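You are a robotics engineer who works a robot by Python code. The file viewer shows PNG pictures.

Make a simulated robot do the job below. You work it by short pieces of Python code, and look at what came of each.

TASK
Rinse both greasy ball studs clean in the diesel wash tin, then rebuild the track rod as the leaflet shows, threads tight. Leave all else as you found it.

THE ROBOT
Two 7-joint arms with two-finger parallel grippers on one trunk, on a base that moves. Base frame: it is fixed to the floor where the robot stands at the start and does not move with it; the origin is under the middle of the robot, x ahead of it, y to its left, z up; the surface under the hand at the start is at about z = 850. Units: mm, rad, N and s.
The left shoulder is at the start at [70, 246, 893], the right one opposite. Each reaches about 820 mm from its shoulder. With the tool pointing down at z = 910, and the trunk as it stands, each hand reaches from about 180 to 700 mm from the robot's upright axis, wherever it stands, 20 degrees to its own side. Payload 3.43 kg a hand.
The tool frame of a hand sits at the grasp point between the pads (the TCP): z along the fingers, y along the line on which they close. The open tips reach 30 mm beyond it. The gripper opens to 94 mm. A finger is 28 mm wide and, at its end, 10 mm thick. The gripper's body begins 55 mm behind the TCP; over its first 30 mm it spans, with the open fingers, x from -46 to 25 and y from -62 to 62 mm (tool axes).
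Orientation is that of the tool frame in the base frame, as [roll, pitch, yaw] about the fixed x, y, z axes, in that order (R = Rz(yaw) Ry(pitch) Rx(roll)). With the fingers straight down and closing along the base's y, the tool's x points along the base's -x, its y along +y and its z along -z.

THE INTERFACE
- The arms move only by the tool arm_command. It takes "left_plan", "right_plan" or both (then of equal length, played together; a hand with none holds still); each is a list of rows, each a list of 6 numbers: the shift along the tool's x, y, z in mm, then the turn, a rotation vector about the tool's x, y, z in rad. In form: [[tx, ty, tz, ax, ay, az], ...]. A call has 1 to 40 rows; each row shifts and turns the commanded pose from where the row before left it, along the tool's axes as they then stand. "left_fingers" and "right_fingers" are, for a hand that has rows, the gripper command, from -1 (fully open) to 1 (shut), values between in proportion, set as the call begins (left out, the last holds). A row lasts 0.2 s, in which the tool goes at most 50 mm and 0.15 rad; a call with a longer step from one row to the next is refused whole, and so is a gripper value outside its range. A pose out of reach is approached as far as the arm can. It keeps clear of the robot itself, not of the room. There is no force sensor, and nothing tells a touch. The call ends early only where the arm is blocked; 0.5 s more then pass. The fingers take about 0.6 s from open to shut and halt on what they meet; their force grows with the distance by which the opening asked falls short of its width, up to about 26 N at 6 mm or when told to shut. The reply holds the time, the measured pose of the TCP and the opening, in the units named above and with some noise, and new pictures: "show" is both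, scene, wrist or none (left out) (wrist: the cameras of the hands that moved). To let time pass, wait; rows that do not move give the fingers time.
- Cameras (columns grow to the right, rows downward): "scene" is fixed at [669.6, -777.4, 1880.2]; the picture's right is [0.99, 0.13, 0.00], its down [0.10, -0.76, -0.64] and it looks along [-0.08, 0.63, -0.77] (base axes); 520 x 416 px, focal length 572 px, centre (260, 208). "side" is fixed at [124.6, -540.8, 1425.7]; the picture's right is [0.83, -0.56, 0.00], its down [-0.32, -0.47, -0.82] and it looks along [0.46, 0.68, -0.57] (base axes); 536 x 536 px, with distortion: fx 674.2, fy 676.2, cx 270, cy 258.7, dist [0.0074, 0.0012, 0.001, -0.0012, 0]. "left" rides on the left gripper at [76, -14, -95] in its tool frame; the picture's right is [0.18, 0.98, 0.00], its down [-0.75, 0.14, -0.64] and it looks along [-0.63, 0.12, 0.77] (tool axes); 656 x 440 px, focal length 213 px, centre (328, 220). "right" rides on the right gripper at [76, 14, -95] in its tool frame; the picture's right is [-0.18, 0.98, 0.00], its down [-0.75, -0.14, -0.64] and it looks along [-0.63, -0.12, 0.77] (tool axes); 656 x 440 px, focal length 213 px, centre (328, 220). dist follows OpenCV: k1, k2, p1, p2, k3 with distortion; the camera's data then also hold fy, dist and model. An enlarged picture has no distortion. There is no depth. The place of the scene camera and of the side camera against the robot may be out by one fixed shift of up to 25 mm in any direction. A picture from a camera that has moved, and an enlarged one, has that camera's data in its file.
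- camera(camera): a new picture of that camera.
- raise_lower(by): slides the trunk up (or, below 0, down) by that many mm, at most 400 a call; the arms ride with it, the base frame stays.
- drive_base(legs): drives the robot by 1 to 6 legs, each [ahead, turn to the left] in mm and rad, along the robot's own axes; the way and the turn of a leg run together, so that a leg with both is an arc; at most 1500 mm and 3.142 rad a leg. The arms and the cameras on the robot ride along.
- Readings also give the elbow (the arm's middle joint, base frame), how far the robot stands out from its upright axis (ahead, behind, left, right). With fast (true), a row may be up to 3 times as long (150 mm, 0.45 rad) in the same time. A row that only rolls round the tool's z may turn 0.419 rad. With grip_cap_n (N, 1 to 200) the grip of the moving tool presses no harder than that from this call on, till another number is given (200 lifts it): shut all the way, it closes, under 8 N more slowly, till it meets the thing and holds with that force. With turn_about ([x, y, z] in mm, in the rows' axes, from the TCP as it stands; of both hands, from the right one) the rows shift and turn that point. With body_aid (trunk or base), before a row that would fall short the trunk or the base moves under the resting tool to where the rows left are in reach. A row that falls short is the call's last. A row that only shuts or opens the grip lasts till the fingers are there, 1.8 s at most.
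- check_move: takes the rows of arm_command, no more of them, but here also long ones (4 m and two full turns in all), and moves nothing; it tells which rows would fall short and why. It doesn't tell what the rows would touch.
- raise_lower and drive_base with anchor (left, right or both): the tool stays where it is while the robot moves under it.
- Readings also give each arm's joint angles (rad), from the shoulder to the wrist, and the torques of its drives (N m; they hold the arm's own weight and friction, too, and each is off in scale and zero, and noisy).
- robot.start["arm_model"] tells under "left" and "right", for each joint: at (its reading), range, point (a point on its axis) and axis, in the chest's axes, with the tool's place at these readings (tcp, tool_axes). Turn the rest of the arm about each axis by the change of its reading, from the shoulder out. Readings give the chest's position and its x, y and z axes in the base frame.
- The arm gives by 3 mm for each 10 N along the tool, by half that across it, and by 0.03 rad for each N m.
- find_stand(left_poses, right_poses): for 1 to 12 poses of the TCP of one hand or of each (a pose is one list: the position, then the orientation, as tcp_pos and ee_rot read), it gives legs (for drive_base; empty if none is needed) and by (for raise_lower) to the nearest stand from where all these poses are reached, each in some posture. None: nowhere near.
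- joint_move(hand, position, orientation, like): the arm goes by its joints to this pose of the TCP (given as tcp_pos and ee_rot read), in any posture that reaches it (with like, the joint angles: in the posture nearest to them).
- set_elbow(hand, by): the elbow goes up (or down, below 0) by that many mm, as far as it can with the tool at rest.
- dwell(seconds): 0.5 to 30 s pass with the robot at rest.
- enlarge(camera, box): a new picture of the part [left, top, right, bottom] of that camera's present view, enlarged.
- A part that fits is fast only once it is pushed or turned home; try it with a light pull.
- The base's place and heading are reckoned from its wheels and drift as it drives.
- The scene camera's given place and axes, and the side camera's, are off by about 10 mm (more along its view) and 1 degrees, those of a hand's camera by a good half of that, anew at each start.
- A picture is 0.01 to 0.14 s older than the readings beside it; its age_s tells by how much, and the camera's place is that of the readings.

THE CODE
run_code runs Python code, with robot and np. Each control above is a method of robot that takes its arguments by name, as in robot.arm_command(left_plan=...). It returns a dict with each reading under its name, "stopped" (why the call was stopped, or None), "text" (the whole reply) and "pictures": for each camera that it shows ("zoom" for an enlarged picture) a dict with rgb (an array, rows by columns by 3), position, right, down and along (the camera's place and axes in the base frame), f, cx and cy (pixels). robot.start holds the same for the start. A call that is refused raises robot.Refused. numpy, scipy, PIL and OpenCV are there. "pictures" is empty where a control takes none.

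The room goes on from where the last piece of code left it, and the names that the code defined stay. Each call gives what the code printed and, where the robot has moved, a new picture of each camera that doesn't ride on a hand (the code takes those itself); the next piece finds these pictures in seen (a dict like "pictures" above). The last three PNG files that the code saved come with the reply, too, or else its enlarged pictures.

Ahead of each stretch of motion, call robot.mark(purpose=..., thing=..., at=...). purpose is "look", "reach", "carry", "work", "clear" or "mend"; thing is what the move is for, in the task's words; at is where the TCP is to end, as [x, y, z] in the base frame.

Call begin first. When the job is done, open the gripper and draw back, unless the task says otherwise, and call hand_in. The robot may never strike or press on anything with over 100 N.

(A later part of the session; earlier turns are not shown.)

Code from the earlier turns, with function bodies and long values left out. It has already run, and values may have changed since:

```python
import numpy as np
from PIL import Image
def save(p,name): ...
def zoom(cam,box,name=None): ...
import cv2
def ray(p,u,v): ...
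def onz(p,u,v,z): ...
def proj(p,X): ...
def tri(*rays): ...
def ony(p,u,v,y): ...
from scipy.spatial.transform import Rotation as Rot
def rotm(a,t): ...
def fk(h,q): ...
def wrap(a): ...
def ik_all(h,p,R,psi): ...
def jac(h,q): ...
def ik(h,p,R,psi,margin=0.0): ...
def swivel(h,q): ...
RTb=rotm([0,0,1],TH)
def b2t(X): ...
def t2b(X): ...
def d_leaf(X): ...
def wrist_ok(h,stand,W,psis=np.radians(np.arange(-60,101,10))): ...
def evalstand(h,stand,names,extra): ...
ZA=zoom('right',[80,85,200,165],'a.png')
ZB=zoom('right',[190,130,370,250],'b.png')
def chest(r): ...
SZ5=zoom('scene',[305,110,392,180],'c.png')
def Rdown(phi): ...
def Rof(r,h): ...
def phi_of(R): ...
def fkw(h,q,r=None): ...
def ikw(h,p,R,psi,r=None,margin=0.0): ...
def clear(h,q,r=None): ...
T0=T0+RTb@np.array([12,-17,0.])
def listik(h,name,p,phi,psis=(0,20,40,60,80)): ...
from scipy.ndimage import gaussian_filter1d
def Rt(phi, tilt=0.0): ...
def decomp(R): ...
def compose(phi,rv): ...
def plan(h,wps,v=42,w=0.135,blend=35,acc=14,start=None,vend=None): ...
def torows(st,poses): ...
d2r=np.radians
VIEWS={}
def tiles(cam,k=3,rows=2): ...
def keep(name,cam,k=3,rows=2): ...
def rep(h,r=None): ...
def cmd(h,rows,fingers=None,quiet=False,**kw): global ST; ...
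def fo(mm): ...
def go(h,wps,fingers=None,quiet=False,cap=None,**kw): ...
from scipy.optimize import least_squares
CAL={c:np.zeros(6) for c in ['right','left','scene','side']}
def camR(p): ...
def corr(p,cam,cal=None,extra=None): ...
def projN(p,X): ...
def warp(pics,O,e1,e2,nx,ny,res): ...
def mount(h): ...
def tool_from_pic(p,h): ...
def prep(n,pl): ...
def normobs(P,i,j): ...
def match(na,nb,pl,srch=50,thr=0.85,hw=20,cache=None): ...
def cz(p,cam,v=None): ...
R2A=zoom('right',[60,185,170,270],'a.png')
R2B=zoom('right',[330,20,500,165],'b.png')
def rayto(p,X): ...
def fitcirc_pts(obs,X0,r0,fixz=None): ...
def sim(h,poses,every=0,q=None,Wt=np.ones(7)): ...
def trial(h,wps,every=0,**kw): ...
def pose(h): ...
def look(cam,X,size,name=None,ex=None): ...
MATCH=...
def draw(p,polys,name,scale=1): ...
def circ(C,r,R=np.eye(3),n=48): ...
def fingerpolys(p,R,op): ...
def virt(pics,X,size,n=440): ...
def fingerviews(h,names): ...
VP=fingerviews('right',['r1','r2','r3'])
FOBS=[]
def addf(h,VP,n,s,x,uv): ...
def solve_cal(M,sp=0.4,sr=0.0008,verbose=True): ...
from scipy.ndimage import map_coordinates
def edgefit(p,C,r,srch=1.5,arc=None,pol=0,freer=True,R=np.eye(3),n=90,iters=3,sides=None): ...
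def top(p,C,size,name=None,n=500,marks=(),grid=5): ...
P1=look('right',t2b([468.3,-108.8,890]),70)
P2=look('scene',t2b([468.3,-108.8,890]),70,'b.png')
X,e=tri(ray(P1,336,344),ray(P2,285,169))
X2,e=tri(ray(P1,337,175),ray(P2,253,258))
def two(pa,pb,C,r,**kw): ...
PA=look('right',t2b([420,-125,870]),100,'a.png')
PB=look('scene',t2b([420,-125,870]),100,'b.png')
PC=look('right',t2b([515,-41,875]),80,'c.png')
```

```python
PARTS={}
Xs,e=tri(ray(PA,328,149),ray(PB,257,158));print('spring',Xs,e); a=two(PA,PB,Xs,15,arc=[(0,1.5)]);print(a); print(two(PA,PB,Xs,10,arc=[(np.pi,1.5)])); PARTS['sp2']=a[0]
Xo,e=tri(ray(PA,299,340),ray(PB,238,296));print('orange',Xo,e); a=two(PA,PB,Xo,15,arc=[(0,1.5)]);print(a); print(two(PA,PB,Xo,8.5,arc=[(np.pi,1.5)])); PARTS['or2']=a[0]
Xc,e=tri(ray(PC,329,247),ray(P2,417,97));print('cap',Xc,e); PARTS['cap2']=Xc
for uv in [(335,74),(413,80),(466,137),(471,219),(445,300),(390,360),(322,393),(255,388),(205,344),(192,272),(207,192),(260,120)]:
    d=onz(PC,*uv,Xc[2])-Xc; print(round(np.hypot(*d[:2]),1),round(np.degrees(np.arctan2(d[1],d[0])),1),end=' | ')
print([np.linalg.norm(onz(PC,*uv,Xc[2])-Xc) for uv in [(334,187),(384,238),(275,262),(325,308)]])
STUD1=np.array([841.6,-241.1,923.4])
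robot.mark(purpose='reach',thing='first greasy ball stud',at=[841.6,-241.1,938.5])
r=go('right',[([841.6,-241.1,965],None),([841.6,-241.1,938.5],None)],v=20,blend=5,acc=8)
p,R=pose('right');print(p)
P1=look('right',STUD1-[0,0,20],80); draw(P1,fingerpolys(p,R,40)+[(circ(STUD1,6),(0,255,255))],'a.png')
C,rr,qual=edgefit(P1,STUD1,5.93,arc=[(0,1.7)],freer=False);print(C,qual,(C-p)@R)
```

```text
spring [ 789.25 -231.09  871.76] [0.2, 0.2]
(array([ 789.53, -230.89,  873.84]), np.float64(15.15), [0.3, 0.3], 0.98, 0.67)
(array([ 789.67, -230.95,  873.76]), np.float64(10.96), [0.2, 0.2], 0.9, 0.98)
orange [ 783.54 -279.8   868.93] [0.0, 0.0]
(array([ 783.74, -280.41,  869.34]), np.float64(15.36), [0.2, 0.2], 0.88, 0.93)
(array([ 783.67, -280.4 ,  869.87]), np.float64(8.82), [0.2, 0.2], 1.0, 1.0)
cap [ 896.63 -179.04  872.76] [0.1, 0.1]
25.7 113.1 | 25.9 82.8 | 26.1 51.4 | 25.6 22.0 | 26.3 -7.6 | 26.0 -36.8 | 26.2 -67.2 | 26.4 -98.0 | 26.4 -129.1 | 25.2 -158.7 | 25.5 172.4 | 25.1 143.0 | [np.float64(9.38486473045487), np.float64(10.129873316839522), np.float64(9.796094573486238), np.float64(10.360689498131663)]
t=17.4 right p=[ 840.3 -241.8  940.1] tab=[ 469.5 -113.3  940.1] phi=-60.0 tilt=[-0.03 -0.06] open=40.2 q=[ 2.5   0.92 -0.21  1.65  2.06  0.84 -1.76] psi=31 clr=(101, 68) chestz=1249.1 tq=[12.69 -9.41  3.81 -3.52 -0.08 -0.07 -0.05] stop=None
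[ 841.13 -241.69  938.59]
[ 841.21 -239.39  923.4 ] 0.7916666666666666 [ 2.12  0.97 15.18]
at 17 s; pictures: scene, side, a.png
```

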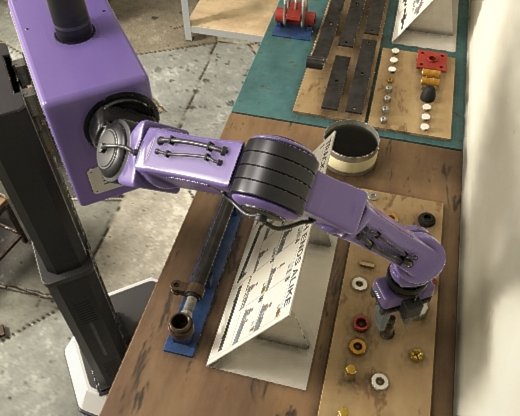

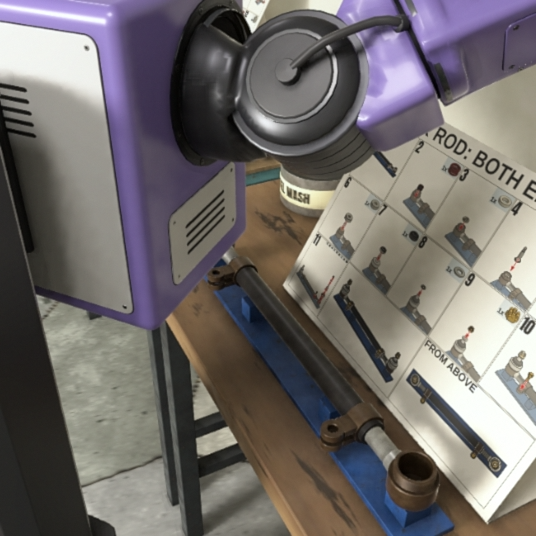

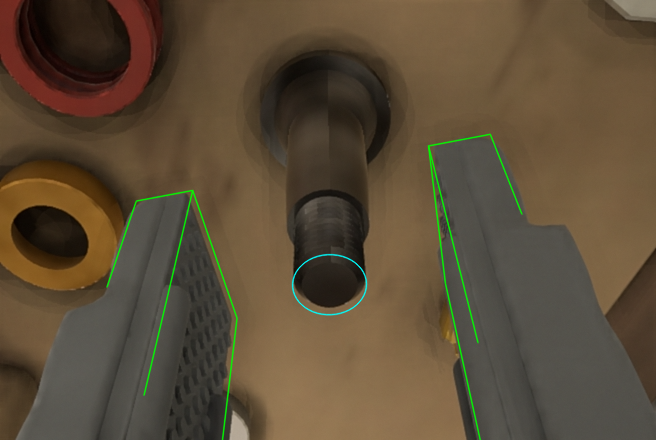

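```python
V=keep('r4','right'); cache={}
for a,b in [('r4','r3'),('r4','r2'),('r4','r1'),('r4','s1')]:
    m=match(a,b,'tab',cache=cache,srch=12,thr=0.8); MATCH+=m; print(a,b,len(m))
e,X=solve_cal(MATCH,sp=1.0,sr=0.002)
def posecmp(n):
    v=VIEWS[n];h=v['cam'];r=v['st']; a,Ra=tool_from_pic(v['tiles'][0],h); b,Rb,_=fkw(h,r[h+'_joint angles'],r)
    print(n,'ex',v['ex'][:3],v['ex'][3:]*1e3,'| tcp-pic',r[h+'_tcp_pos']-a,1e3*Rot.from_matrix(Rof(r,h)@Ra.T).as_rotvec(),'| fk-pic',b-a,1e3*Rot.from_matrix(Rb@Ra.T).as_rotvec(),'chest',r['chest position'])
for n in ['r1','r2','r3','r4']: posecmp(n)
```

```text
r4 r3 87
r4 r2 5
r4 r1 6
r4 s1 12
left [-1.8   2.84 -1.71 -3.53 18.69 -5.83] +- [1.61 1.73 1.67 2.29 2.37 2.48]
right [-0.6  -2.69  6.8  -7.08  1.06 16.97] +- [0.23 0.23 0.85 1.22 1.57 1.42]
scene [-14.82  11.34  -9.04   3.3    5.06   8.8 ] +- [1.57 1.05 1.79 0.55 1.31 1.38]
side [-12.55   8.2  -13.47   5.61   8.42  -2.39] +- [1.52 1.12 1.43 0.76 1.56 1.12]
   l1 [ 0.13 -0.04  0.2   0.41  0.18  0.66]
   r1 [ 0.08 -1.   -1.1   0.07  1.17 -1.05]
   r2 [ 0.24  0.04  0.83  0.56 -0.53 -0.06]
   r3 [-0.64  0.27  0.79  4.71 -1.62 -0.09]
   r4 [ 0.28  0.78 -0.79 -5.33  2.06  0.19]
finger [-0.29  0.97] rms 0.15116674475205694 planes [851.79 861.1   -5.81 -16.14   0.53] +- [1.15 1.14 0.8  1.58 0.82] median err 0.08985792449112023
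r1 ex [ 0.08 -1.   -1.1 ] [ 0.07  1.17 -1.05] | tcp-pic [-1.17 -1.82 -0.21] [0.89 0.02 1.71] | fk-pic [ 0.09 -0.26  0.17] [0.1  1.35 0.19] chest [203.2, -10.9, 1248.3]
r2 ex [0.24 0.04 0.83] [ 0.56 -0.53 -0.06] | tcp-pic [2.24 0.06 0.65] [-1.08 -1.35  3.58] | fk-pic [-0.2   0.27  0.17] [-0.36 -0.96  1.25] chest [202.6, -11.7, 1247.2]
r3 ex [-0.64  0.27  0.79] [ 4.71 -1.62 -0.09] | tcp-pic [-0.82  0.13  0.31] [ 1.52 -0.78  0.08] | fk-pic [-0.88  0.88  0.78] [ 1.11 -0.2  -0.01] chest [203.2, -11.7, 1248.7]
r4 ex [ 0.28  0.78 -0.79] [-5.33  2.06  0.19] | tcp-pic [-0.83 -0.11  1.51] [0.97 1.84 0.51] | fk-pic [-0.48 -0.21  1.55] [0.55 2.33 0.93] chest [203.1, -11.9, 1249.1]
at 17 s; pictures: 154_zoom.png, 155_zoom.png, 156_zoom.png
```

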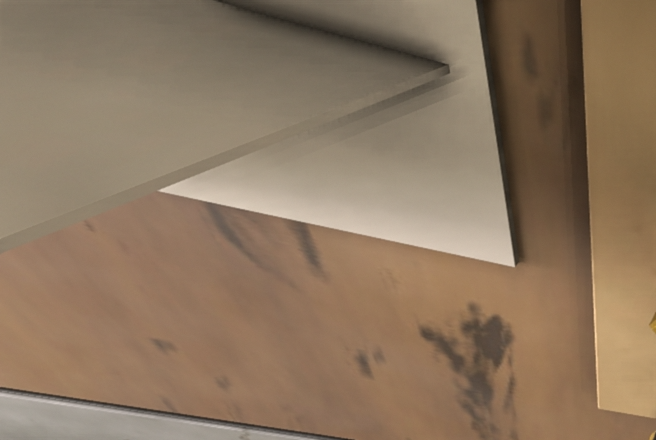

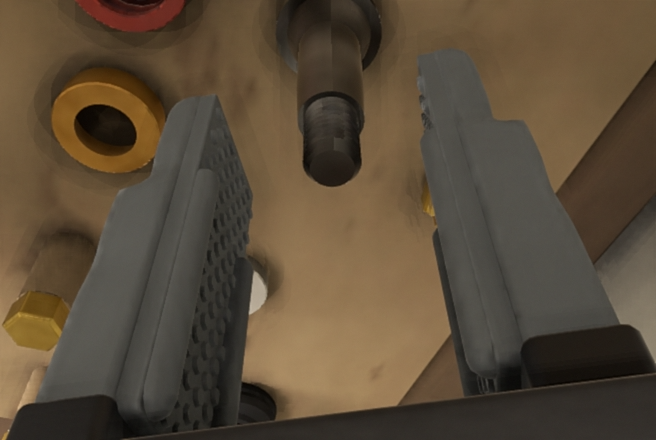

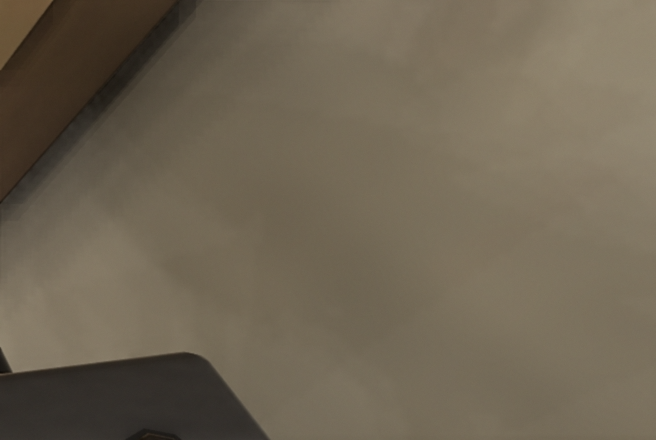

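```python
r=cmd('right',[[0.5,0.9,0,0,0,0],[0,0,0,0,0,0]],fingers=1)
P1=look('right',STUD1-[0,0,20],80,'a.png')
TIN=np.array([757.5,248.0,920.])
a=cz(R2B,'right','r2');b=cz(SZ5,'scene');c=cz(ZB,'right','r1')
x,e=fitcirc_pts([(a,[(380,43),(501,180),(300,413),(163,270),(440,330),(215,135)]),(b,[(275,57),(445,185),(290,283),(112,165)]),(c,[(468,155),(623,160),(548,228),(545,85)])],[754,243,910],65);print('rim',x,b2t(x[:3]),e); TIN=x[:3]
p,R=pose('right')
wps=[(p+[0,0,75],None),(t2b([440,170,1040]),Rt(d2r(-20))),(t2b([375,300,1030]),Rt(d2r(0))),([TIN[0],TIN[1],1015],Rt(d2r(10))),([TIN[0],TIN[1],941],Rt(d2r(10)))]
trial('right',wps,3,blend=15)
```

```text
t=17.9 right p=[ 840.7 -241.8  940.7] tab=[ 469.9 -113.3  940.7] phi=-60.0 tilt=[-0.03 -0.11] open=10.9 q=[ 2.5   0.92 -0.21  1.64  2.06  0.84 -1.75] psi=31 clr=(101, 67) chestz=1249.2 tq=[10.97 -9.39  4.66 -2.81  0.13  0.   -0.03] stop=None
rim [758.28 246.01 919.67  67.54] [331.93 361.83 919.67] 1.4396908779398672
  sim 0 [ 471. -113.  948.] psi 31 [ 2.53  0.91 -0.23  1.65  2.06  0.85 -1.76] (105, 67) err 0.0
  sim 3 [ 466.  -67. 1018.] psi 33 [ 2.67  0.8  -0.19  1.72  2.07  1.   -1.84] (86, 72) err 0.0
  sim 6 [ 452.   56. 1029.] psi 33 [ 2.45  0.64  0.13  1.65  2.1   1.05 -1.94] (58, 89) err 0.0
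  sim 9 [ 435.  179. 1039.] psi 32 [ 2.24  0.43  0.38  1.44  2.14  1.16 -2.13] (49, 110) err 0.0
  sim 12 [ 379.  290. 1030.] psi 32 [ 2.09  0.19  0.54  1.25  2.15  1.22 -2.28] (92, 163) err 0.0
  sim 15 [332. 362. 974.] psi 33 [ 1.88 -0.02  0.6   1.02  2.13  1.22 -2.38] (108, 211) err 0.0
  sim 17 [332. 362. 941.] psi 33 [ 1.8  -0.03  0.59  0.97  2.13  1.17 -2.37] (86, 211) err 0.0
  worst clear [45, 67] limit margin 0.25
  18 rows; every row is in reach
at 18 s; pictures: scene, side, a.png
```

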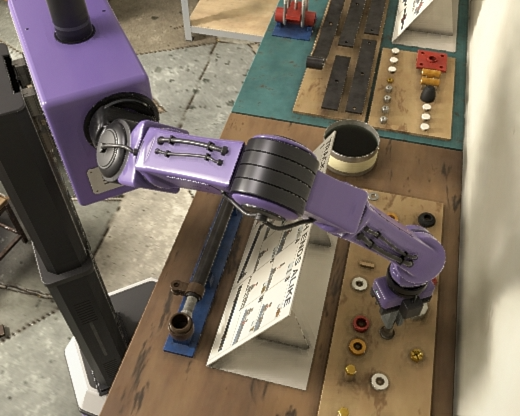

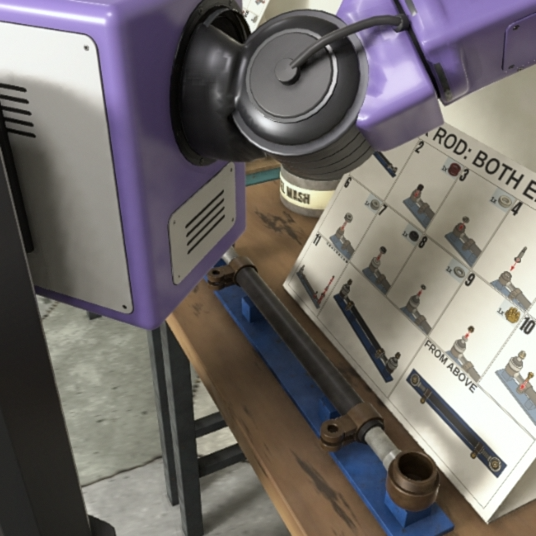

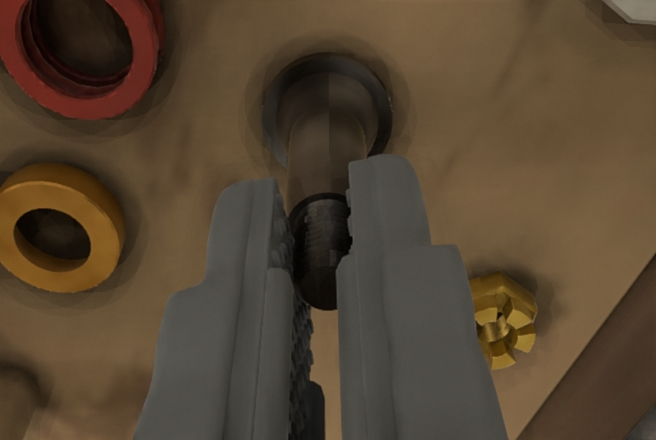

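```python
robot.mark(purpose='carry',thing='first ball stud into the diesel wash tin',at=[TIN[0],TIN[1],939])
wps[-1]=([TIN[0],TIN[1],939],Rt(d2r(10)))
r=go('right',wps,blend=15)
V=robot.camera(camera='right')['pictures']['right']; save(V,'a.png')
P2=look('scene',TIN,200,'b.png')
```

```text
t=22.0 right p=[757.9 245.8 938.7] tab=[331.6 361.6 938.7] phi=9.9 tilt=[0.21 0.11] open=10.7 q=[ 1.8  -0.02  0.61  0.97  2.1   1.18 -2.37] psi=35 clr=(85, 210) chestz=1248.7 tq=[21.24  0.83  3.75 -4.83 -0.03 -0.07 -0.03] stop=None
at 22 s; pictures: scene, side, a.png, b.png
```

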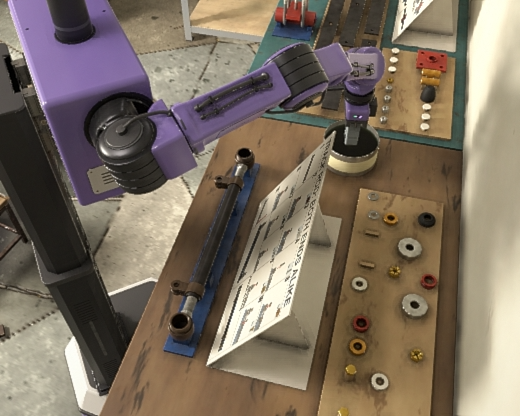

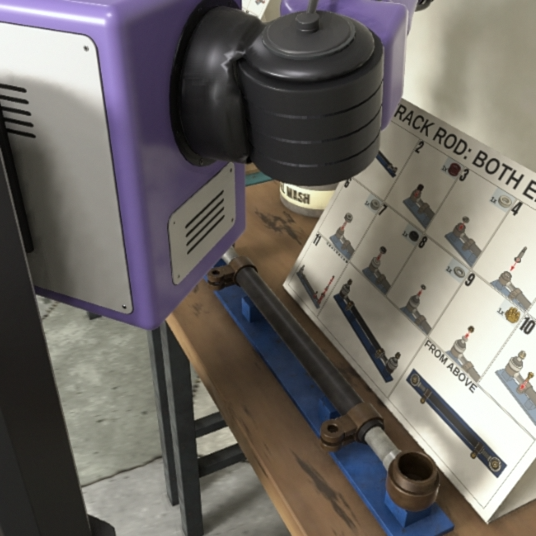

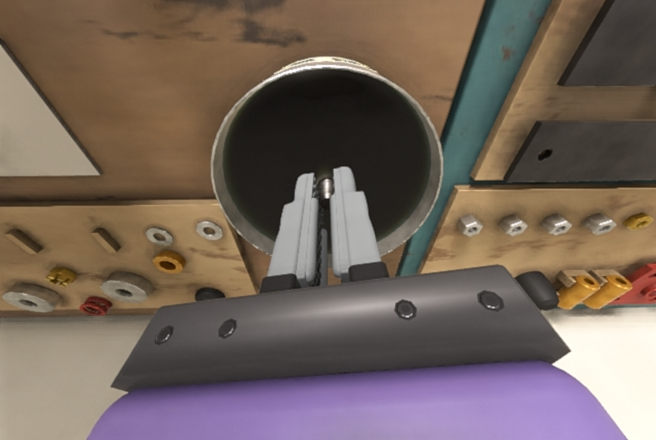

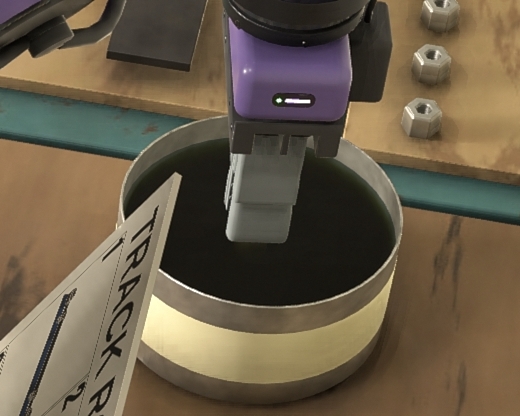

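```python
def swish(h,turns=5,rad=24,per=6):
    n=int(turns*per); pts=[np.zeros(2)]
    for i in range(1,n+2):
        a=2*np.pi*i/per; rr=rad*min(1,i/2,(n+2-i)/2.0); pts.append(rr*np.array([np.cos(a),np.sin(a)]))
    pts.append(np.zeros(2)); d=np.diff(pts,axis=0)
    return cmd(h,[[x,y,0,0,0,0] for x,y in d])
p,R=pose('right'); A0=look('right',p+R[:,2]*25,50,'a.png')
robot.mark(purpose='work',thing='rinse the first ball stud in the diesel wash tin',at=p.tolist())
swish('right')
A1=look('right',p+R[:,2]*25,50,'b.png')
```

```text
t=28.9 right p=[759.3 245.9 940.9] tab=[333.  361.8 940.9] phi=9.9 tilt=[0.21 0.11] open=10.7 q=[ 1.8  -0.03  0.61  0.97  2.12  1.18 -2.37] psi=34 clr=(86, 209) chestz=1248.7 tq=[21.38  0.49  3.59 -5.56  0.05  0.07 -0.04] stop=None
at 29 s; pictures: scene, side, a.png, b.png
```

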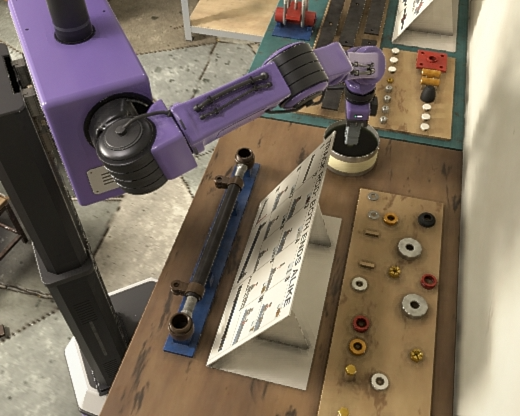

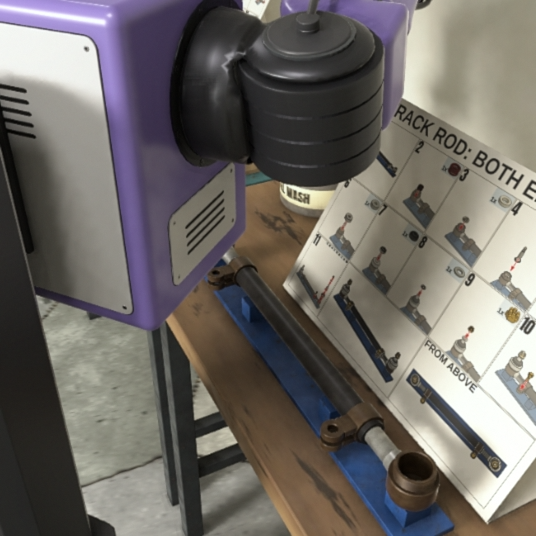

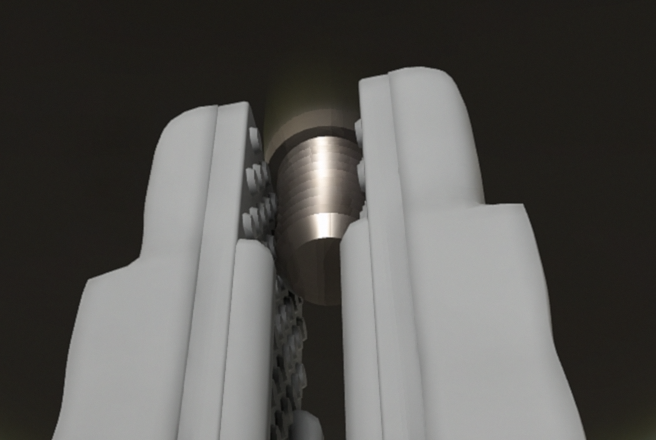

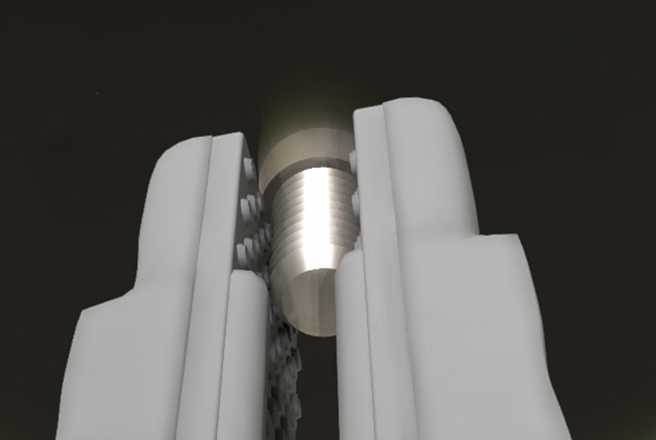

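```python
def studcol(A):
    p,R=tool_from_pic(A['raw'],'right'); vp=virt([A],p+R[:,2]*22,40,400); return vp['rgb']
swish('right',3)
A2=look('right',p+R[:,2]*25,50)
ims=[studcol(a) for a in (A0,A1,A2)]; Image.fromarray(np.hstack(ims)).save('a.png')
```

```text
t=33.4 right p=[757.6 245.4 938.6] tab=[331.3 361.1 938.6] phi=9.9 tilt=[0.21 0.11] open=10.7 q=[ 1.8  -0.02  0.61  0.98  2.11  1.18 -2.37] psi=35 clr=(82, 211) chestz=1245.5 tq=[21.63  0.52  3.52 -5.34  0.03  0.03 -0.04] stop=None
at 33 s; pictures: scene, side, a.png
```

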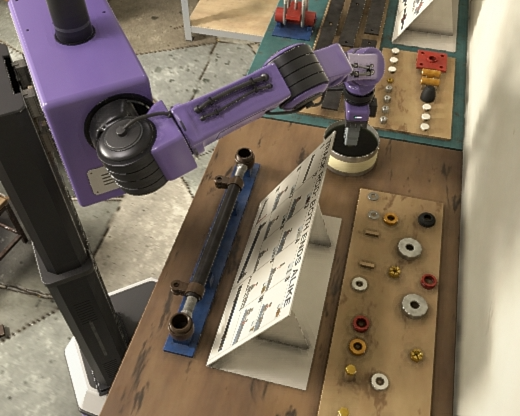

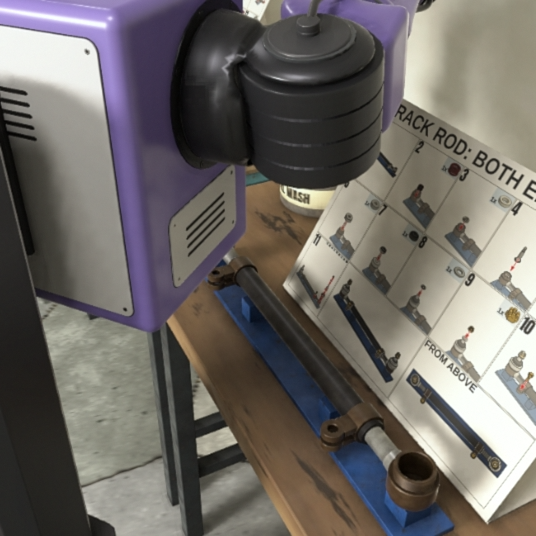

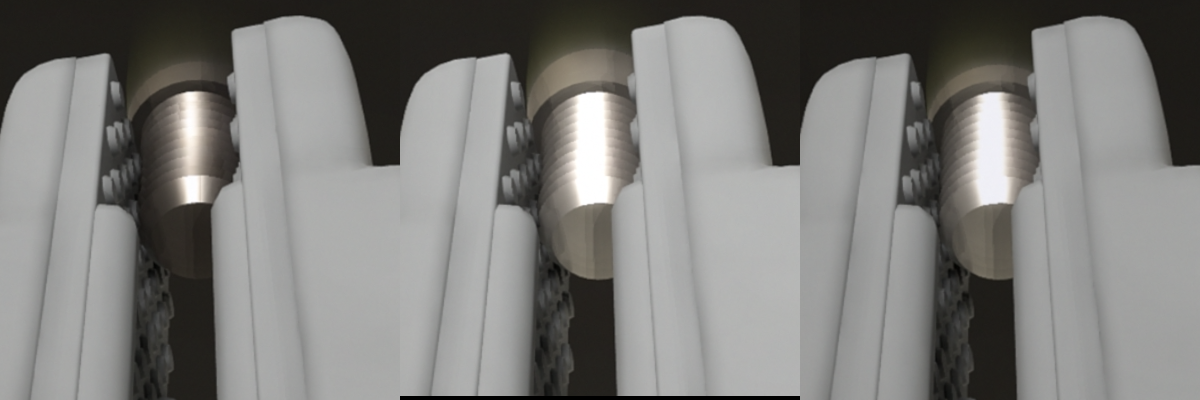

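```python
for im in ims:
    f=im[200:260,270:330].reshape(-1,3).mean(0)
    print([np.round(im[y0:y1,x0:x1].reshape(-1,3).mean(0)/f,3).tolist() for x0,x1,y0,y1 in [(175,205,215,260),(150,170,120,170),(165,215,66,76)]],f)
```

```text
[[0.261, 0.233, 0.205], [0.452, 0.419, 0.391], [0.533, 0.491, 0.437]] [166.08 166.75 165.85]
[[0.645, 0.61, 0.549], [0.756, 0.718, 0.681], [0.808, 0.756, 0.682]] [173.35 174.13 173.28]
[[0.638, 0.603, 0.54], [0.736, 0.698, 0.664], [0.679, 0.634, 0.561]] [156.45 157.11 156.27]
at 33 s; pictures: none, as the robot has not moved
```

```python
robot.mark(purpose='carry',thing='first rinsed ball stud back to the parts board',at=[841.1,-241.3,939.5])
r=go('right',[([TIN[0],TIN[1],1022],None)],v=30)
ST=robot.dwell(seconds=1.0)
p,R=pose('right'); look('scene',p-[0,0,50],120,'a.png'); look('right',p-[0,0,50],90,'b.png')
V=keep('r5','right')
wps=[(t2b([440,170,1035]),Rt(d2r(-20))),([841.1,-241.3,1010],Rt(d2r(-60))),([841.1,-241.3,950],Rt(d2r(-60)))]
trial('right',wps,0,blend=15)
r=go('right',wps,blend=15)
p,R=pose('right');print(p); P1=look('right',p-[0,0,50],90); P2=look('scene',p-[0,0,50],90,'c.png')
```

```text
t=34.7 right p=[ 757.3  247.3 1023.6] tab=[ 330.8  363.  1023.6] phi=9.9 tilt=[0.21 0.11] open=10.7 q=[ 1.99  0.01  0.63  1.06  2.13  1.3  -2.41] psi=33 clr=(141, 211) chestz=1246.3 tq=[21.15  1.92  4.21 -5.96  0.01  0.09 -0.12] stop=None
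  sim 15 [ 470. -113.  950.] psi 33 [ 2.56  0.93 -0.23  1.66  2.03  0.88 -1.76] (105, 68) err 0.0
  worst clear [44, 68] limit margin 0.25
  16 rows; every row is in reach
t=39.6 right p=[ 840.9 -241.9  953.5] tab=[ 470.1 -113.4  953.5] phi=-60.0 tilt=[0.26 0.17] open=10.7 q=[ 2.57  0.93 -0.23  1.67  2.03  0.88 -1.75] psi=33 clr=(105, 68) chestz=1247.8 tq=[ 12.42 -10.01   4.43  -3.46  -0.01  -0.08  -0.02] stop=None
[ 839.89 -241.97  952.46]
at 40 s; pictures: scene, side, a.png, b.png, c.png
```

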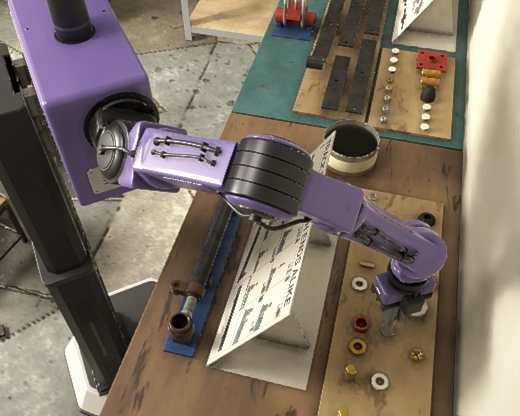

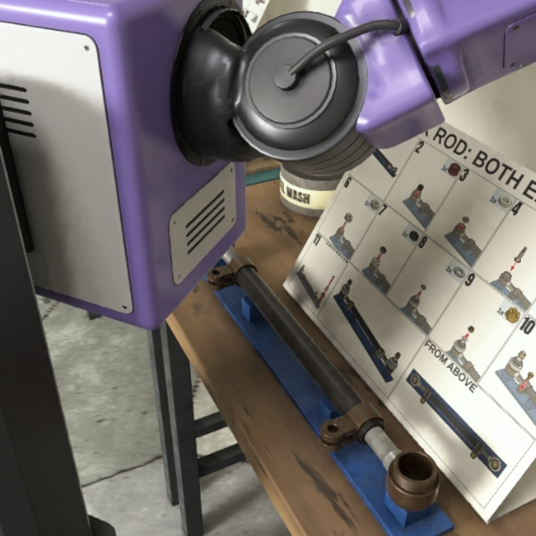

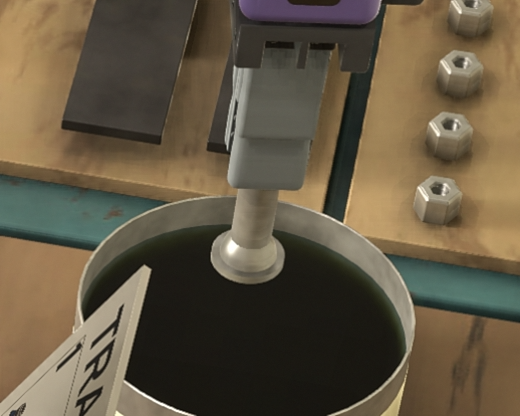

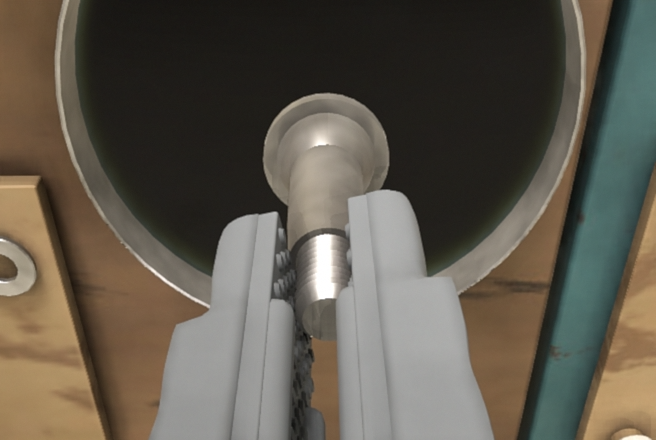

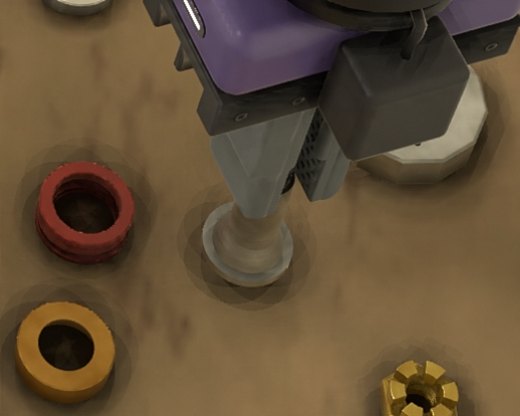

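```python
r=go('right',[([841.1,-241.6,938.8],None)],v=10,acc=6)
robot.mark(purpose='clear',thing='first rinsed ball stud',at=[841,-241.6,985])
r=cmd('right',[[0,0,0,0,0,0]],fingers=fo(36))
look('right',STUD1-[0,0,25],80,'a.png')
a=tri(ray(cz(R2A,'right','r2'),103,377),ray(cz(ZA,'right','r1'),65,300)); print(a,b2t(a[0]), onz(cz(R2A,'right','r2'),230,268,863.4),onz(cz(R2A,'right','r2'),103,377,923.4))
STUD2=onz(cz(R2A,'right','r2'),103,377,923.4); print(b2t(STUD2))
HANDPTS=[([0,s*40,z],12) for s in(-1,1) for z in (20,-10,-40)]+[([x,s*54,z],8) for x in(-17,17) for s in(-1,1) for z in(-63,-115)]+[([76,0,-98],30),([0,0,-135],45),([0,0,-190],55)]+[([-40,s*10,z],6) for s in(-1,1) for z in (-70,-115)]
def clear(h,q,r=None):
    p,R,P=fkw(h,q,r); s=np.linspace(0,1,10)[:,None]
    pts=[p+R@np.array(a) for a,_ in HANDPTS]; rad=[b for _,b in HANDPTS]
    pts+=list(P[4]+(P[5]-P[4])*s); rad+=[45]*10
    pts+=list(P[1]+(P[3]-P[1])*s); rad+=[60]*10
    pts+=[P[3]]; rad+=[75]
    T=(np.array(pts)-T0)@RTb; rad=np.array(rad)
    return round(float((d_leaf(T)-rad).min())),round(float((606-T[:,0]-rad).min()))
R2_=Rt(d2r(-55),d2r(14)); print(R2_[:,2])
p,R=pose('right'); G2=STUD2-[0,0,0]-R2_[:,2]*16
wps=[(p+[0,0,50],None),(G2+[-10,10,50],R2_),(G2+[0,0,42],R2_)]
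trial('right',wps+[(G2,R2_)],2,blend=12)
```

```text
t=40.6 right p=[ 842.3 -242.1  939.6] tab=[ 471.5 -113.4  939.6] phi=-60.0 tilt=[0.15 0.17] open=10.7 q=[ 2.51  0.94 -0.2   1.64  2.03  0.86 -1.75] psi=33 clr=(100, 66) chestz=1247.8 tq=[12.37 -9.99  4.39 -3.66 -0.06 -0.09 -0.02] stop=None
t=41.2 right p=[ 842.4 -242.1  939.5] tab=[ 471.6 -113.4  939.5] phi=-60.0 tilt=[0.26 0.17] open=35.9 q=[ 2.51  0.94 -0.2   1.64  2.03  0.86 -1.75] psi=33 clr=(100, 66) chestz=1247.8 tq=[11.93 -9.3   4.4  -3.64  0.   -0.07 -0.06] stop=None
(array([ 887.32, -443.77,  923.56]), [0.4, 0.4]) [ 539.39 -308.55  923.56] [ 886.88 -440.71  863.4 ] [ 887.94 -444.53  923.4 ]
[ 540.09 -309.24  923.4 ]
[ 0.12 -0.21 -0.97]
  sim 0 [ 471. -113.  947.] psi 33 [ 2.54  0.94 -0.21  1.65  2.03  0.87 -1.75] (104, 71) err 0.0
  sim 2 [ 478. -136.  988.] psi 33 [ 2.7   0.9  -0.33  1.67  2.03  0.95 -1.84] (109, 66) err 0.0
  sim 4 [ 500. -210.  989.] psi 30 [ 2.75  0.93 -0.46  1.58  1.99  0.93 -1.97] (125, 47) err 0.0
  sim 6 [ 523. -284.  988.] psi 28 [ 2.77  0.99 -0.56  1.45  1.96  0.9  -2.1 ] (131, 29) err 0.0
  sim 8 [ 538. -306.  948.] psi 29 [ 2.61  1.1  -0.44  1.31  1.92  0.86 -2.12] (110, 15) err 0.0
  sim 9 [ 538. -306.  939.] psi 29 [ 2.57  1.12 -0.41  1.3   1.91  0.85 -2.11] (105, 15) err 0.0
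  worst clear [104, 15] limit margin 0.2
  10 rows; every row is in reach
at 41 s; pictures: scene, side, a.png
```

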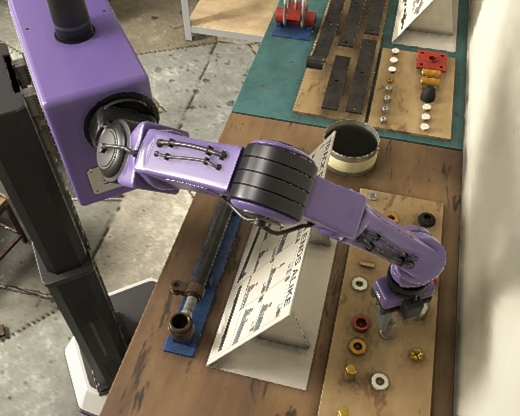

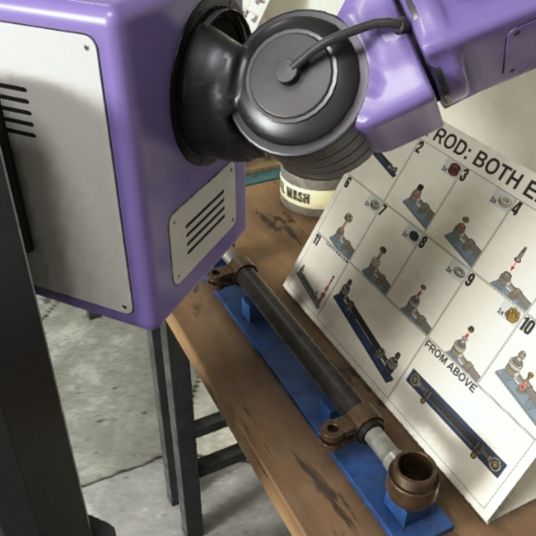

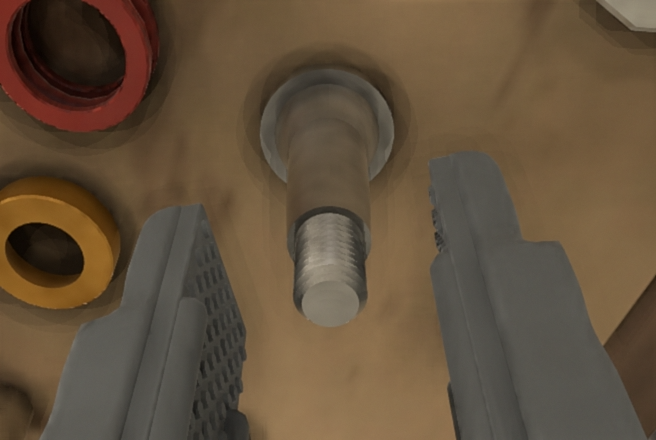

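```python
robot.mark(purpose='reach',thing='second greasy ball stud',at=G2.tolist())
r=go('right',wps,blend=12)
V=keep('r6','right'); save(V['full'],'a.png')
P1=look('right',STUD2-[0,0,25],80); p,R=tool_from_pic(P1['raw'],'right')
C,rr,qual=edgefit(P1,STUD2,5.93,arc=[(0,1.7)],freer=False,srch=3);C2,rr2,qual2=edgefit(P1,[C[0],C[1],863.4],14.8,arc=[(np.pi/2,0.6),(-np.pi/2,0.6)],freer=False,srch=3);print(C,qual,C2,qual2,p)
draw(P1,fingerpolys(p,R,36)+[(circ(C,6),(0,255,255)),(circ(C2,14.8),(0,255,255))],'b.png')
```

```text
t=43.6 right p=[ 885.7 -439.9  982.6] tab=[ 537.3 -304.9  982.6] phi=-54.9 tilt=[  0.14 -14.09] open=35.9 q=[ 2.72  1.04 -0.53  1.35  1.95  0.91 -2.16] psi=29 clr=(129, 16) chestz=1247.5 tq=[  9.57 -15.09   3.56  -4.56  -0.17  -0.21  -0.01] stop=None
[ 887.11 -441.8   923.4 ] 0.5208333333333334 [ 887.02 -442.38  863.4 ] 0.5294117647058824 [ 886.03 -438.46  981.79]
at 44 s; pictures: scene, side, a.png, b.png
```

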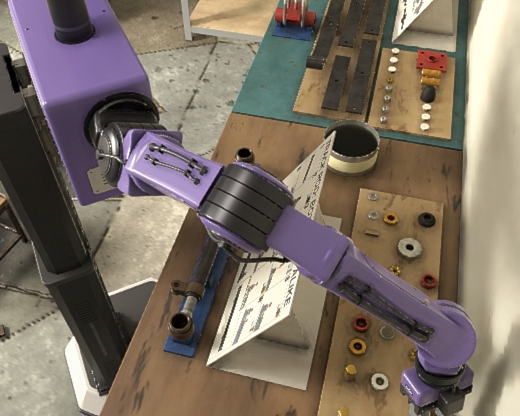

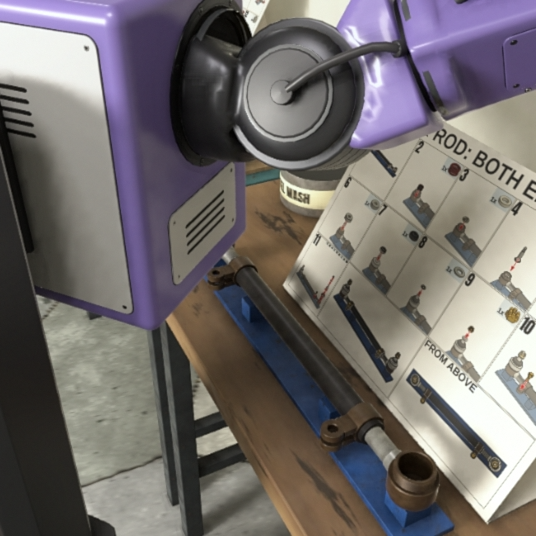

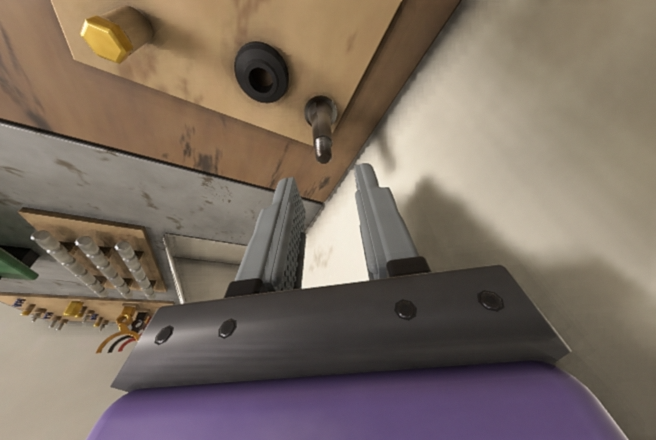

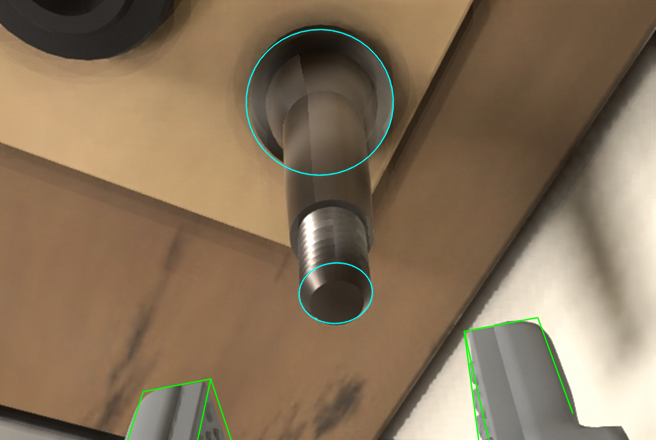

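```python
STUD2=np.array([887.05,-442.1,923.4]); G2=STUD2-R2_[:,2]*16
r=go('right',[(G2,R2_)],v=20,acc=8)
P1=look('right',STUD2-[0,0,20],80); p,R=tool_from_pic(P1['raw'],'right')
C2,rr2,qual2=edgefit(P1,[STUD2[0],STUD2[1],863.4],14.8,arc=[(np.pi/2,0.6),(-np.pi/2,0.6)],freer=False,srch=3); off=(np.array([C2[0],C2[1],923.4])-p)@R; print(off,qual2)
r=cmd('right',[[0,float(np.clip(off[1],-2,2)),0,0,0,0],[0,0,0,0,0,0]],fingers=1)
P1=look('right',STUD2-[0,0,20],80,'a.png')
p,R=pose('right'); ZG=p[2]; print(p)
Rtin=Rt(d2r(10),d2r(14)); TC=np.array([TIN[0],TIN[1],923.4])-Rtin[:,2]*16
wps=[(p+[-6,0,80],None),(t2b([490,-110,1035]),Rt(d2r(-45),d2r(14))),(t2b([450,170,1040]),Rt(d2r(-20),d2r(14))),(t2b([375,300,1035]),Rt(d2r(0),d2r(14))),(TC+[0,0,82],Rtin),(TC+[0,0,-1],Rtin)]
trial('right',wps,3,blend=15)
```

```text
t=45.0 right p=[ 885.9 -441.1  939.6] tab=[ 537.7 -306.1  939.6] phi=-55.1 tilt=[  0.2  -14.04] open=35.9 q=[ 2.58  1.12 -0.42  1.3   1.9   0.86 -2.1 ] psi=30 clr=(104, 16) chestz=1247.5 tq=[  8.81 -13.53   3.99  -4.9   -0.16  -0.22  -0.05] stop=None
[ 1.33 -0.63 15.47] 0.5294117647058824
t=45.8 right p=[ 886.1 -441.1  939.2] tab=[ 537.9 -306.   939.2] phi=-55.1 tilt=[  0.2  -14.04] open=11.0 q=[ 2.58  1.12 -0.42  1.3   1.9   0.86 -2.1 ] psi=30 clr=(104, 16) chestz=1247.5 tq=[  9.94 -14.01   3.92  -4.46  -0.17  -0.12  -0.04] stop=None
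[ 884.92 -440.73  938.31]
  sim 0 [ 536. -306.  948.] psi 29 [ 2.63  1.1  -0.46  1.32  1.9   0.86 -2.11] (109, 17) err 0.0
  sim 3 [ 523. -271. 1021.] psi 28 [ 2.85  0.91 -0.59  1.51  1.95  0.93 -2.11] (133, 31) err 0.0
  sim 6 [ 499. -153. 1031.] psi 27 [ 2.76  0.75 -0.39  1.73  1.91  0.9  -1.89] (101, 59) err 0.0
  sim 9 [ 479.  -35. 1036.] psi 26 [ 2.62  0.61 -0.12  1.78  1.91  0.91 -1.78] (71, 84) err 0.0
  sim 12 [ 462.   85. 1038.] psi 25 [ 2.44  0.46  0.14  1.69  1.95  0.96 -1.79] (44, 109) err 0.0
  sim 15 [ 433.  200. 1039.] psi 25 [ 2.29  0.28  0.34  1.53  1.99  1.01 -1.87] (49, 144) err 0.0
  sim 18 [ 372.  304. 1034.] psi 26 [ 2.18  0.09  0.5   1.4   1.99  1.04 -1.99] (93, 207) err 0.0
  sim 21 [328. 361. 970.] psi 27 [ 1.99 -0.07  0.55  1.24  1.96  0.98 -2.  ] (116, 249) err 0.0
  sim 23 [328. 361. 938.] psi 27 [ 1.92 -0.09  0.52  1.2   1.95  0.93 -1.97] (99, 249) err 0.0
  worst clear [36, 17] limit margin 0.12
  24 rows; every row is in reach
at 46 s; pictures: scene, side, a.png
```

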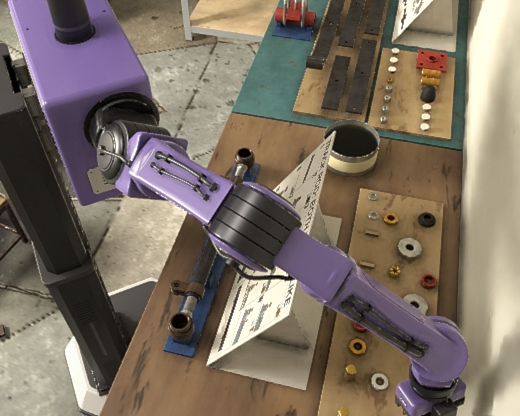

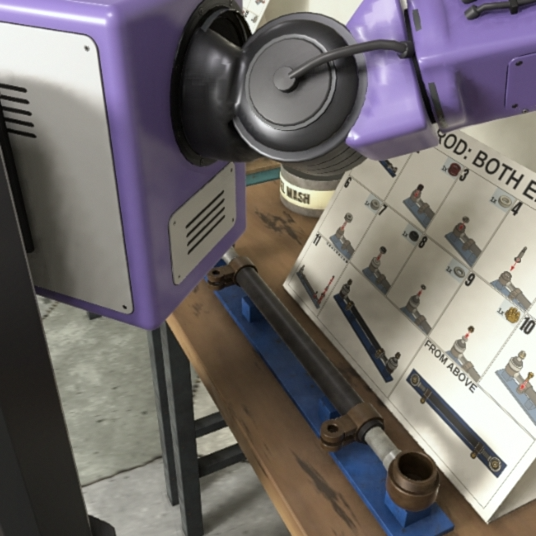

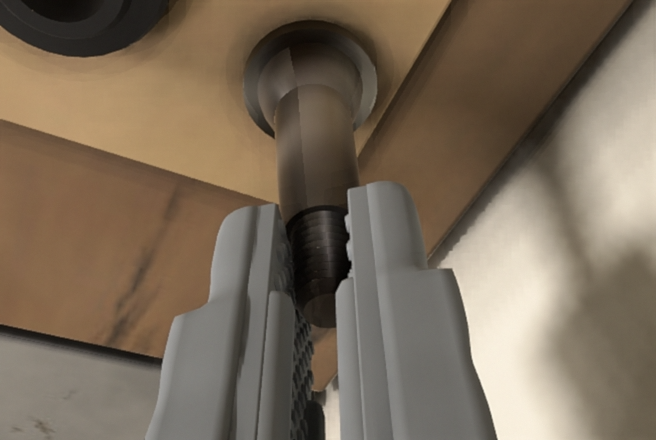

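```python
robot.mark(purpose='carry',thing='second ball stud into the diesel wash tin',at=(TC+[0,0,-1]).tolist())
r=go('right',wps,blend=15)
def swish(h,turns=5,rad=24,per=6):
    n=int(turns*per); pts=[np.zeros(3)]; R=pose(h)[1]
    for i in range(1,n+2):
        a=2*np.pi*i/per; rr=rad*min(1,i/2,(n+2-i)/2.0); pts.append(rr*np.array([np.cos(a),np.sin(a),0]))
    pts.append(np.zeros(3)); d=np.diff(pts,axis=0)@R
    return cmd(h,[[x,y,z,0,0,0] for x,y,z in d])
p,R=pose('right'); B0=look('right',p+R[:,2]*25,50)
robot.mark(purpose='work',thing='rinse the second ball stud in the diesel wash tin',at=p.tolist())
swish('right',6)
B1=look('right',p+R[:,2]*25,50)
ims2=[studcol(a) for a in (B0,B1,A2)]; Image.fromarray(np.hstack(ims2)).save('a.png')
```

```text
t=51.0 right p=[753.6 245.7 939.5] tab=[327.3 361.  939.5] phi=9.8 tilt=[ -0.02 -13.75] open=11.0 q=[ 1.93 -0.1   0.5   1.21  2.    0.92 -1.99] psi=26 clr=(101, 250) chestz=1246.8 tq=[19.88  2.1   3.12 -5.45 -0.25 -0.19 -0.02] stop=None
t=59.7 right p=[753.3 245.  940. ] tab=[327.1 360.2 940. ] phi=9.9 tilt=[  0.09 -13.75] open=11.0 q=[ 1.94 -0.1   0.5   1.21  2.01  0.91 -1.99] psi=25 clr=(102, 251) chestz=1246.7 tq=[20.31  2.11  2.88 -5.18 -0.18 -0.18 -0.05] stop=None
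at 60 s; pictures: scene, side, a.png
```

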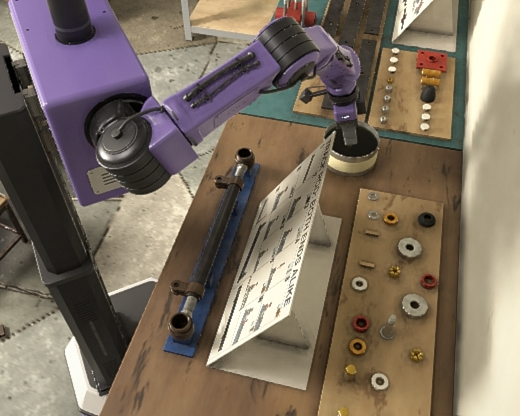

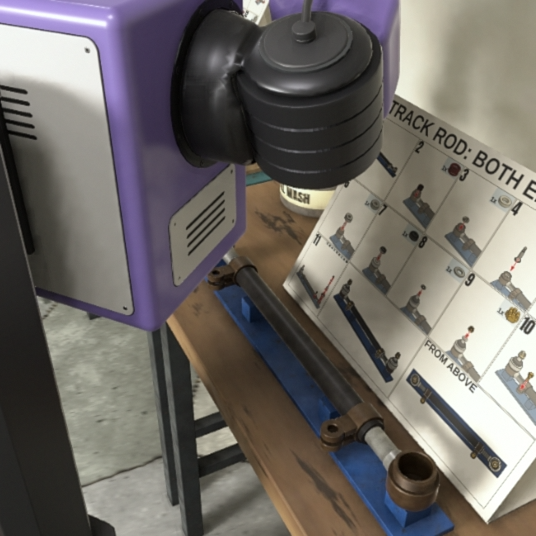

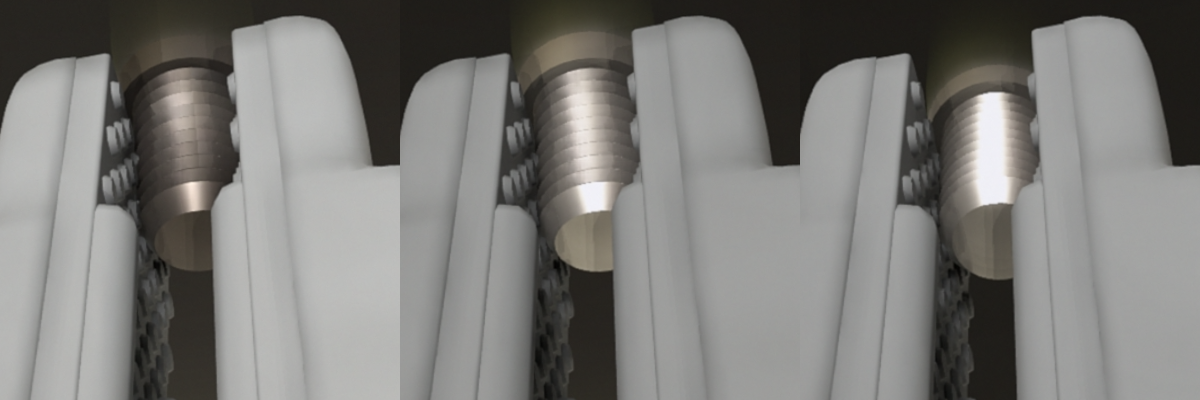

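```python
for grp,regs in [(ims,[(175,205,215,260),(150,170,120,170),(165,215,84,89)]),(ims2[:2],[(175,205,220,260),(150,170,100,160),(175,205,60,66)])]:
    v=[]
    for im in grp:
        f=im[200:260,270:330].reshape(-1,3).mean(0)
        v.append([im[y0:y1,x0:x1].reshape(-1,3).mean(0)/f for x0,x1,y0,y1 in regs])
    v=np.array(v); print(np.round(v[-1],3).tolist(),'ratio',np.round(v[-1]/v[0],2).tolist())
```

```text
[[0.638, 0.603, 0.54], [0.736, 0.698, 0.664], [0.558, 0.524, 0.475]] ratio [[2.45, 2.58, 2.64], [1.63, 1.67, 1.7], [1.77, 1.81, 1.83]]
[[0.886, 0.835, 0.732], [0.835, 0.793, 0.761], [0.546, 0.515, 0.469]] ratio [[2.24, 2.34, 2.38], [1.59, 1.62, 1.64], [2.02, 2.09, 2.13]]
at 60 s; pictures: none, as the robot has not moved
```

```python
swish('right',2)
B2=look('right',p+R[:,2]*25,50); ims2=[studcol(a) for a in (B1,B2)]
for im in ims2:
    f=im[200:260,270:330].reshape(-1,3).mean(0)
    print([np.round(im[y0:y1,x0:x1].reshape(-1,3).mean(0)/f,3).tolist() for x0,x1,y0,y1 in [(175,205,220,260),(150,170,100,160),(175,205,60,66)]])
SPOT=t2b([195,305,850.9+63.1]); Rs=Rt(d2r(40),d2r(14)); p,R=pose('right')
GS=SPOT-Rs[:,2]*16+[0,0,-0.5]
wps=[(GS+[0,0,85],Rs),(GS+[0,0,14],Rs)]
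sim('right',plan('right',[(p+[0,0,85],None)]+wps,blend=12)[1],2)
```

```text
t=63.2 right p=[754.3 245.3 940.1] tab=[328.1 360.7 940.1] phi=9.8 tilt=[ -0.02 -13.64] open=11.0 q=[ 1.93 -0.1   0.51  1.21  1.99  0.92 -1.98] psi=26 clr=(102, 251) chestz=1248.2 tq=[20.68  2.06  2.94 -5.64 -0.25 -0.17 -0.04] stop=None
[[0.886, 0.835, 0.732], [0.835, 0.793, 0.761], [0.546, 0.515, 0.469]]
[[0.888, 0.837, 0.735], [0.838, 0.795, 0.764], [0.553, 0.52, 0.477]]
  sim 0 [326. 362. 949.] psi 26 [ 1.95 -0.09  0.51  1.22  1.99  0.93 -1.99] (106, 250) err 0.0
  sim 2 [ 326.  361. 1009.] psi 26 [ 2.09 -0.06  0.55  1.28  2.01  1.02 -2.06] (137, 251) err 0.0
  sim 4 [ 265.  334. 1019.] psi 26 [ 2.25 -0.01  0.6   1.62  1.96  0.88 -2.03] (110, 309) err 0.0
  sim 6 [ 197.  305. 1011.] psi 25 [ 2.35 -0.    0.64  1.89  1.87  0.72 -1.98] (98, 351) err 0.0
  sim 8 [192. 303. 953.] psi 22 [ 2.25 -0.11  0.57  1.86  1.79  0.57 -1.81] (84, 355) err 0.0
  sim 9 [192. 303. 943.] psi 21 [ 2.23 -0.13  0.55  1.85  1.78  0.55 -1.79] (82, 356) err 0.0
  worst clear [82, 250] limit margin 0.27
at 63 s; pictures: scene, side, 251_zoom.png
```

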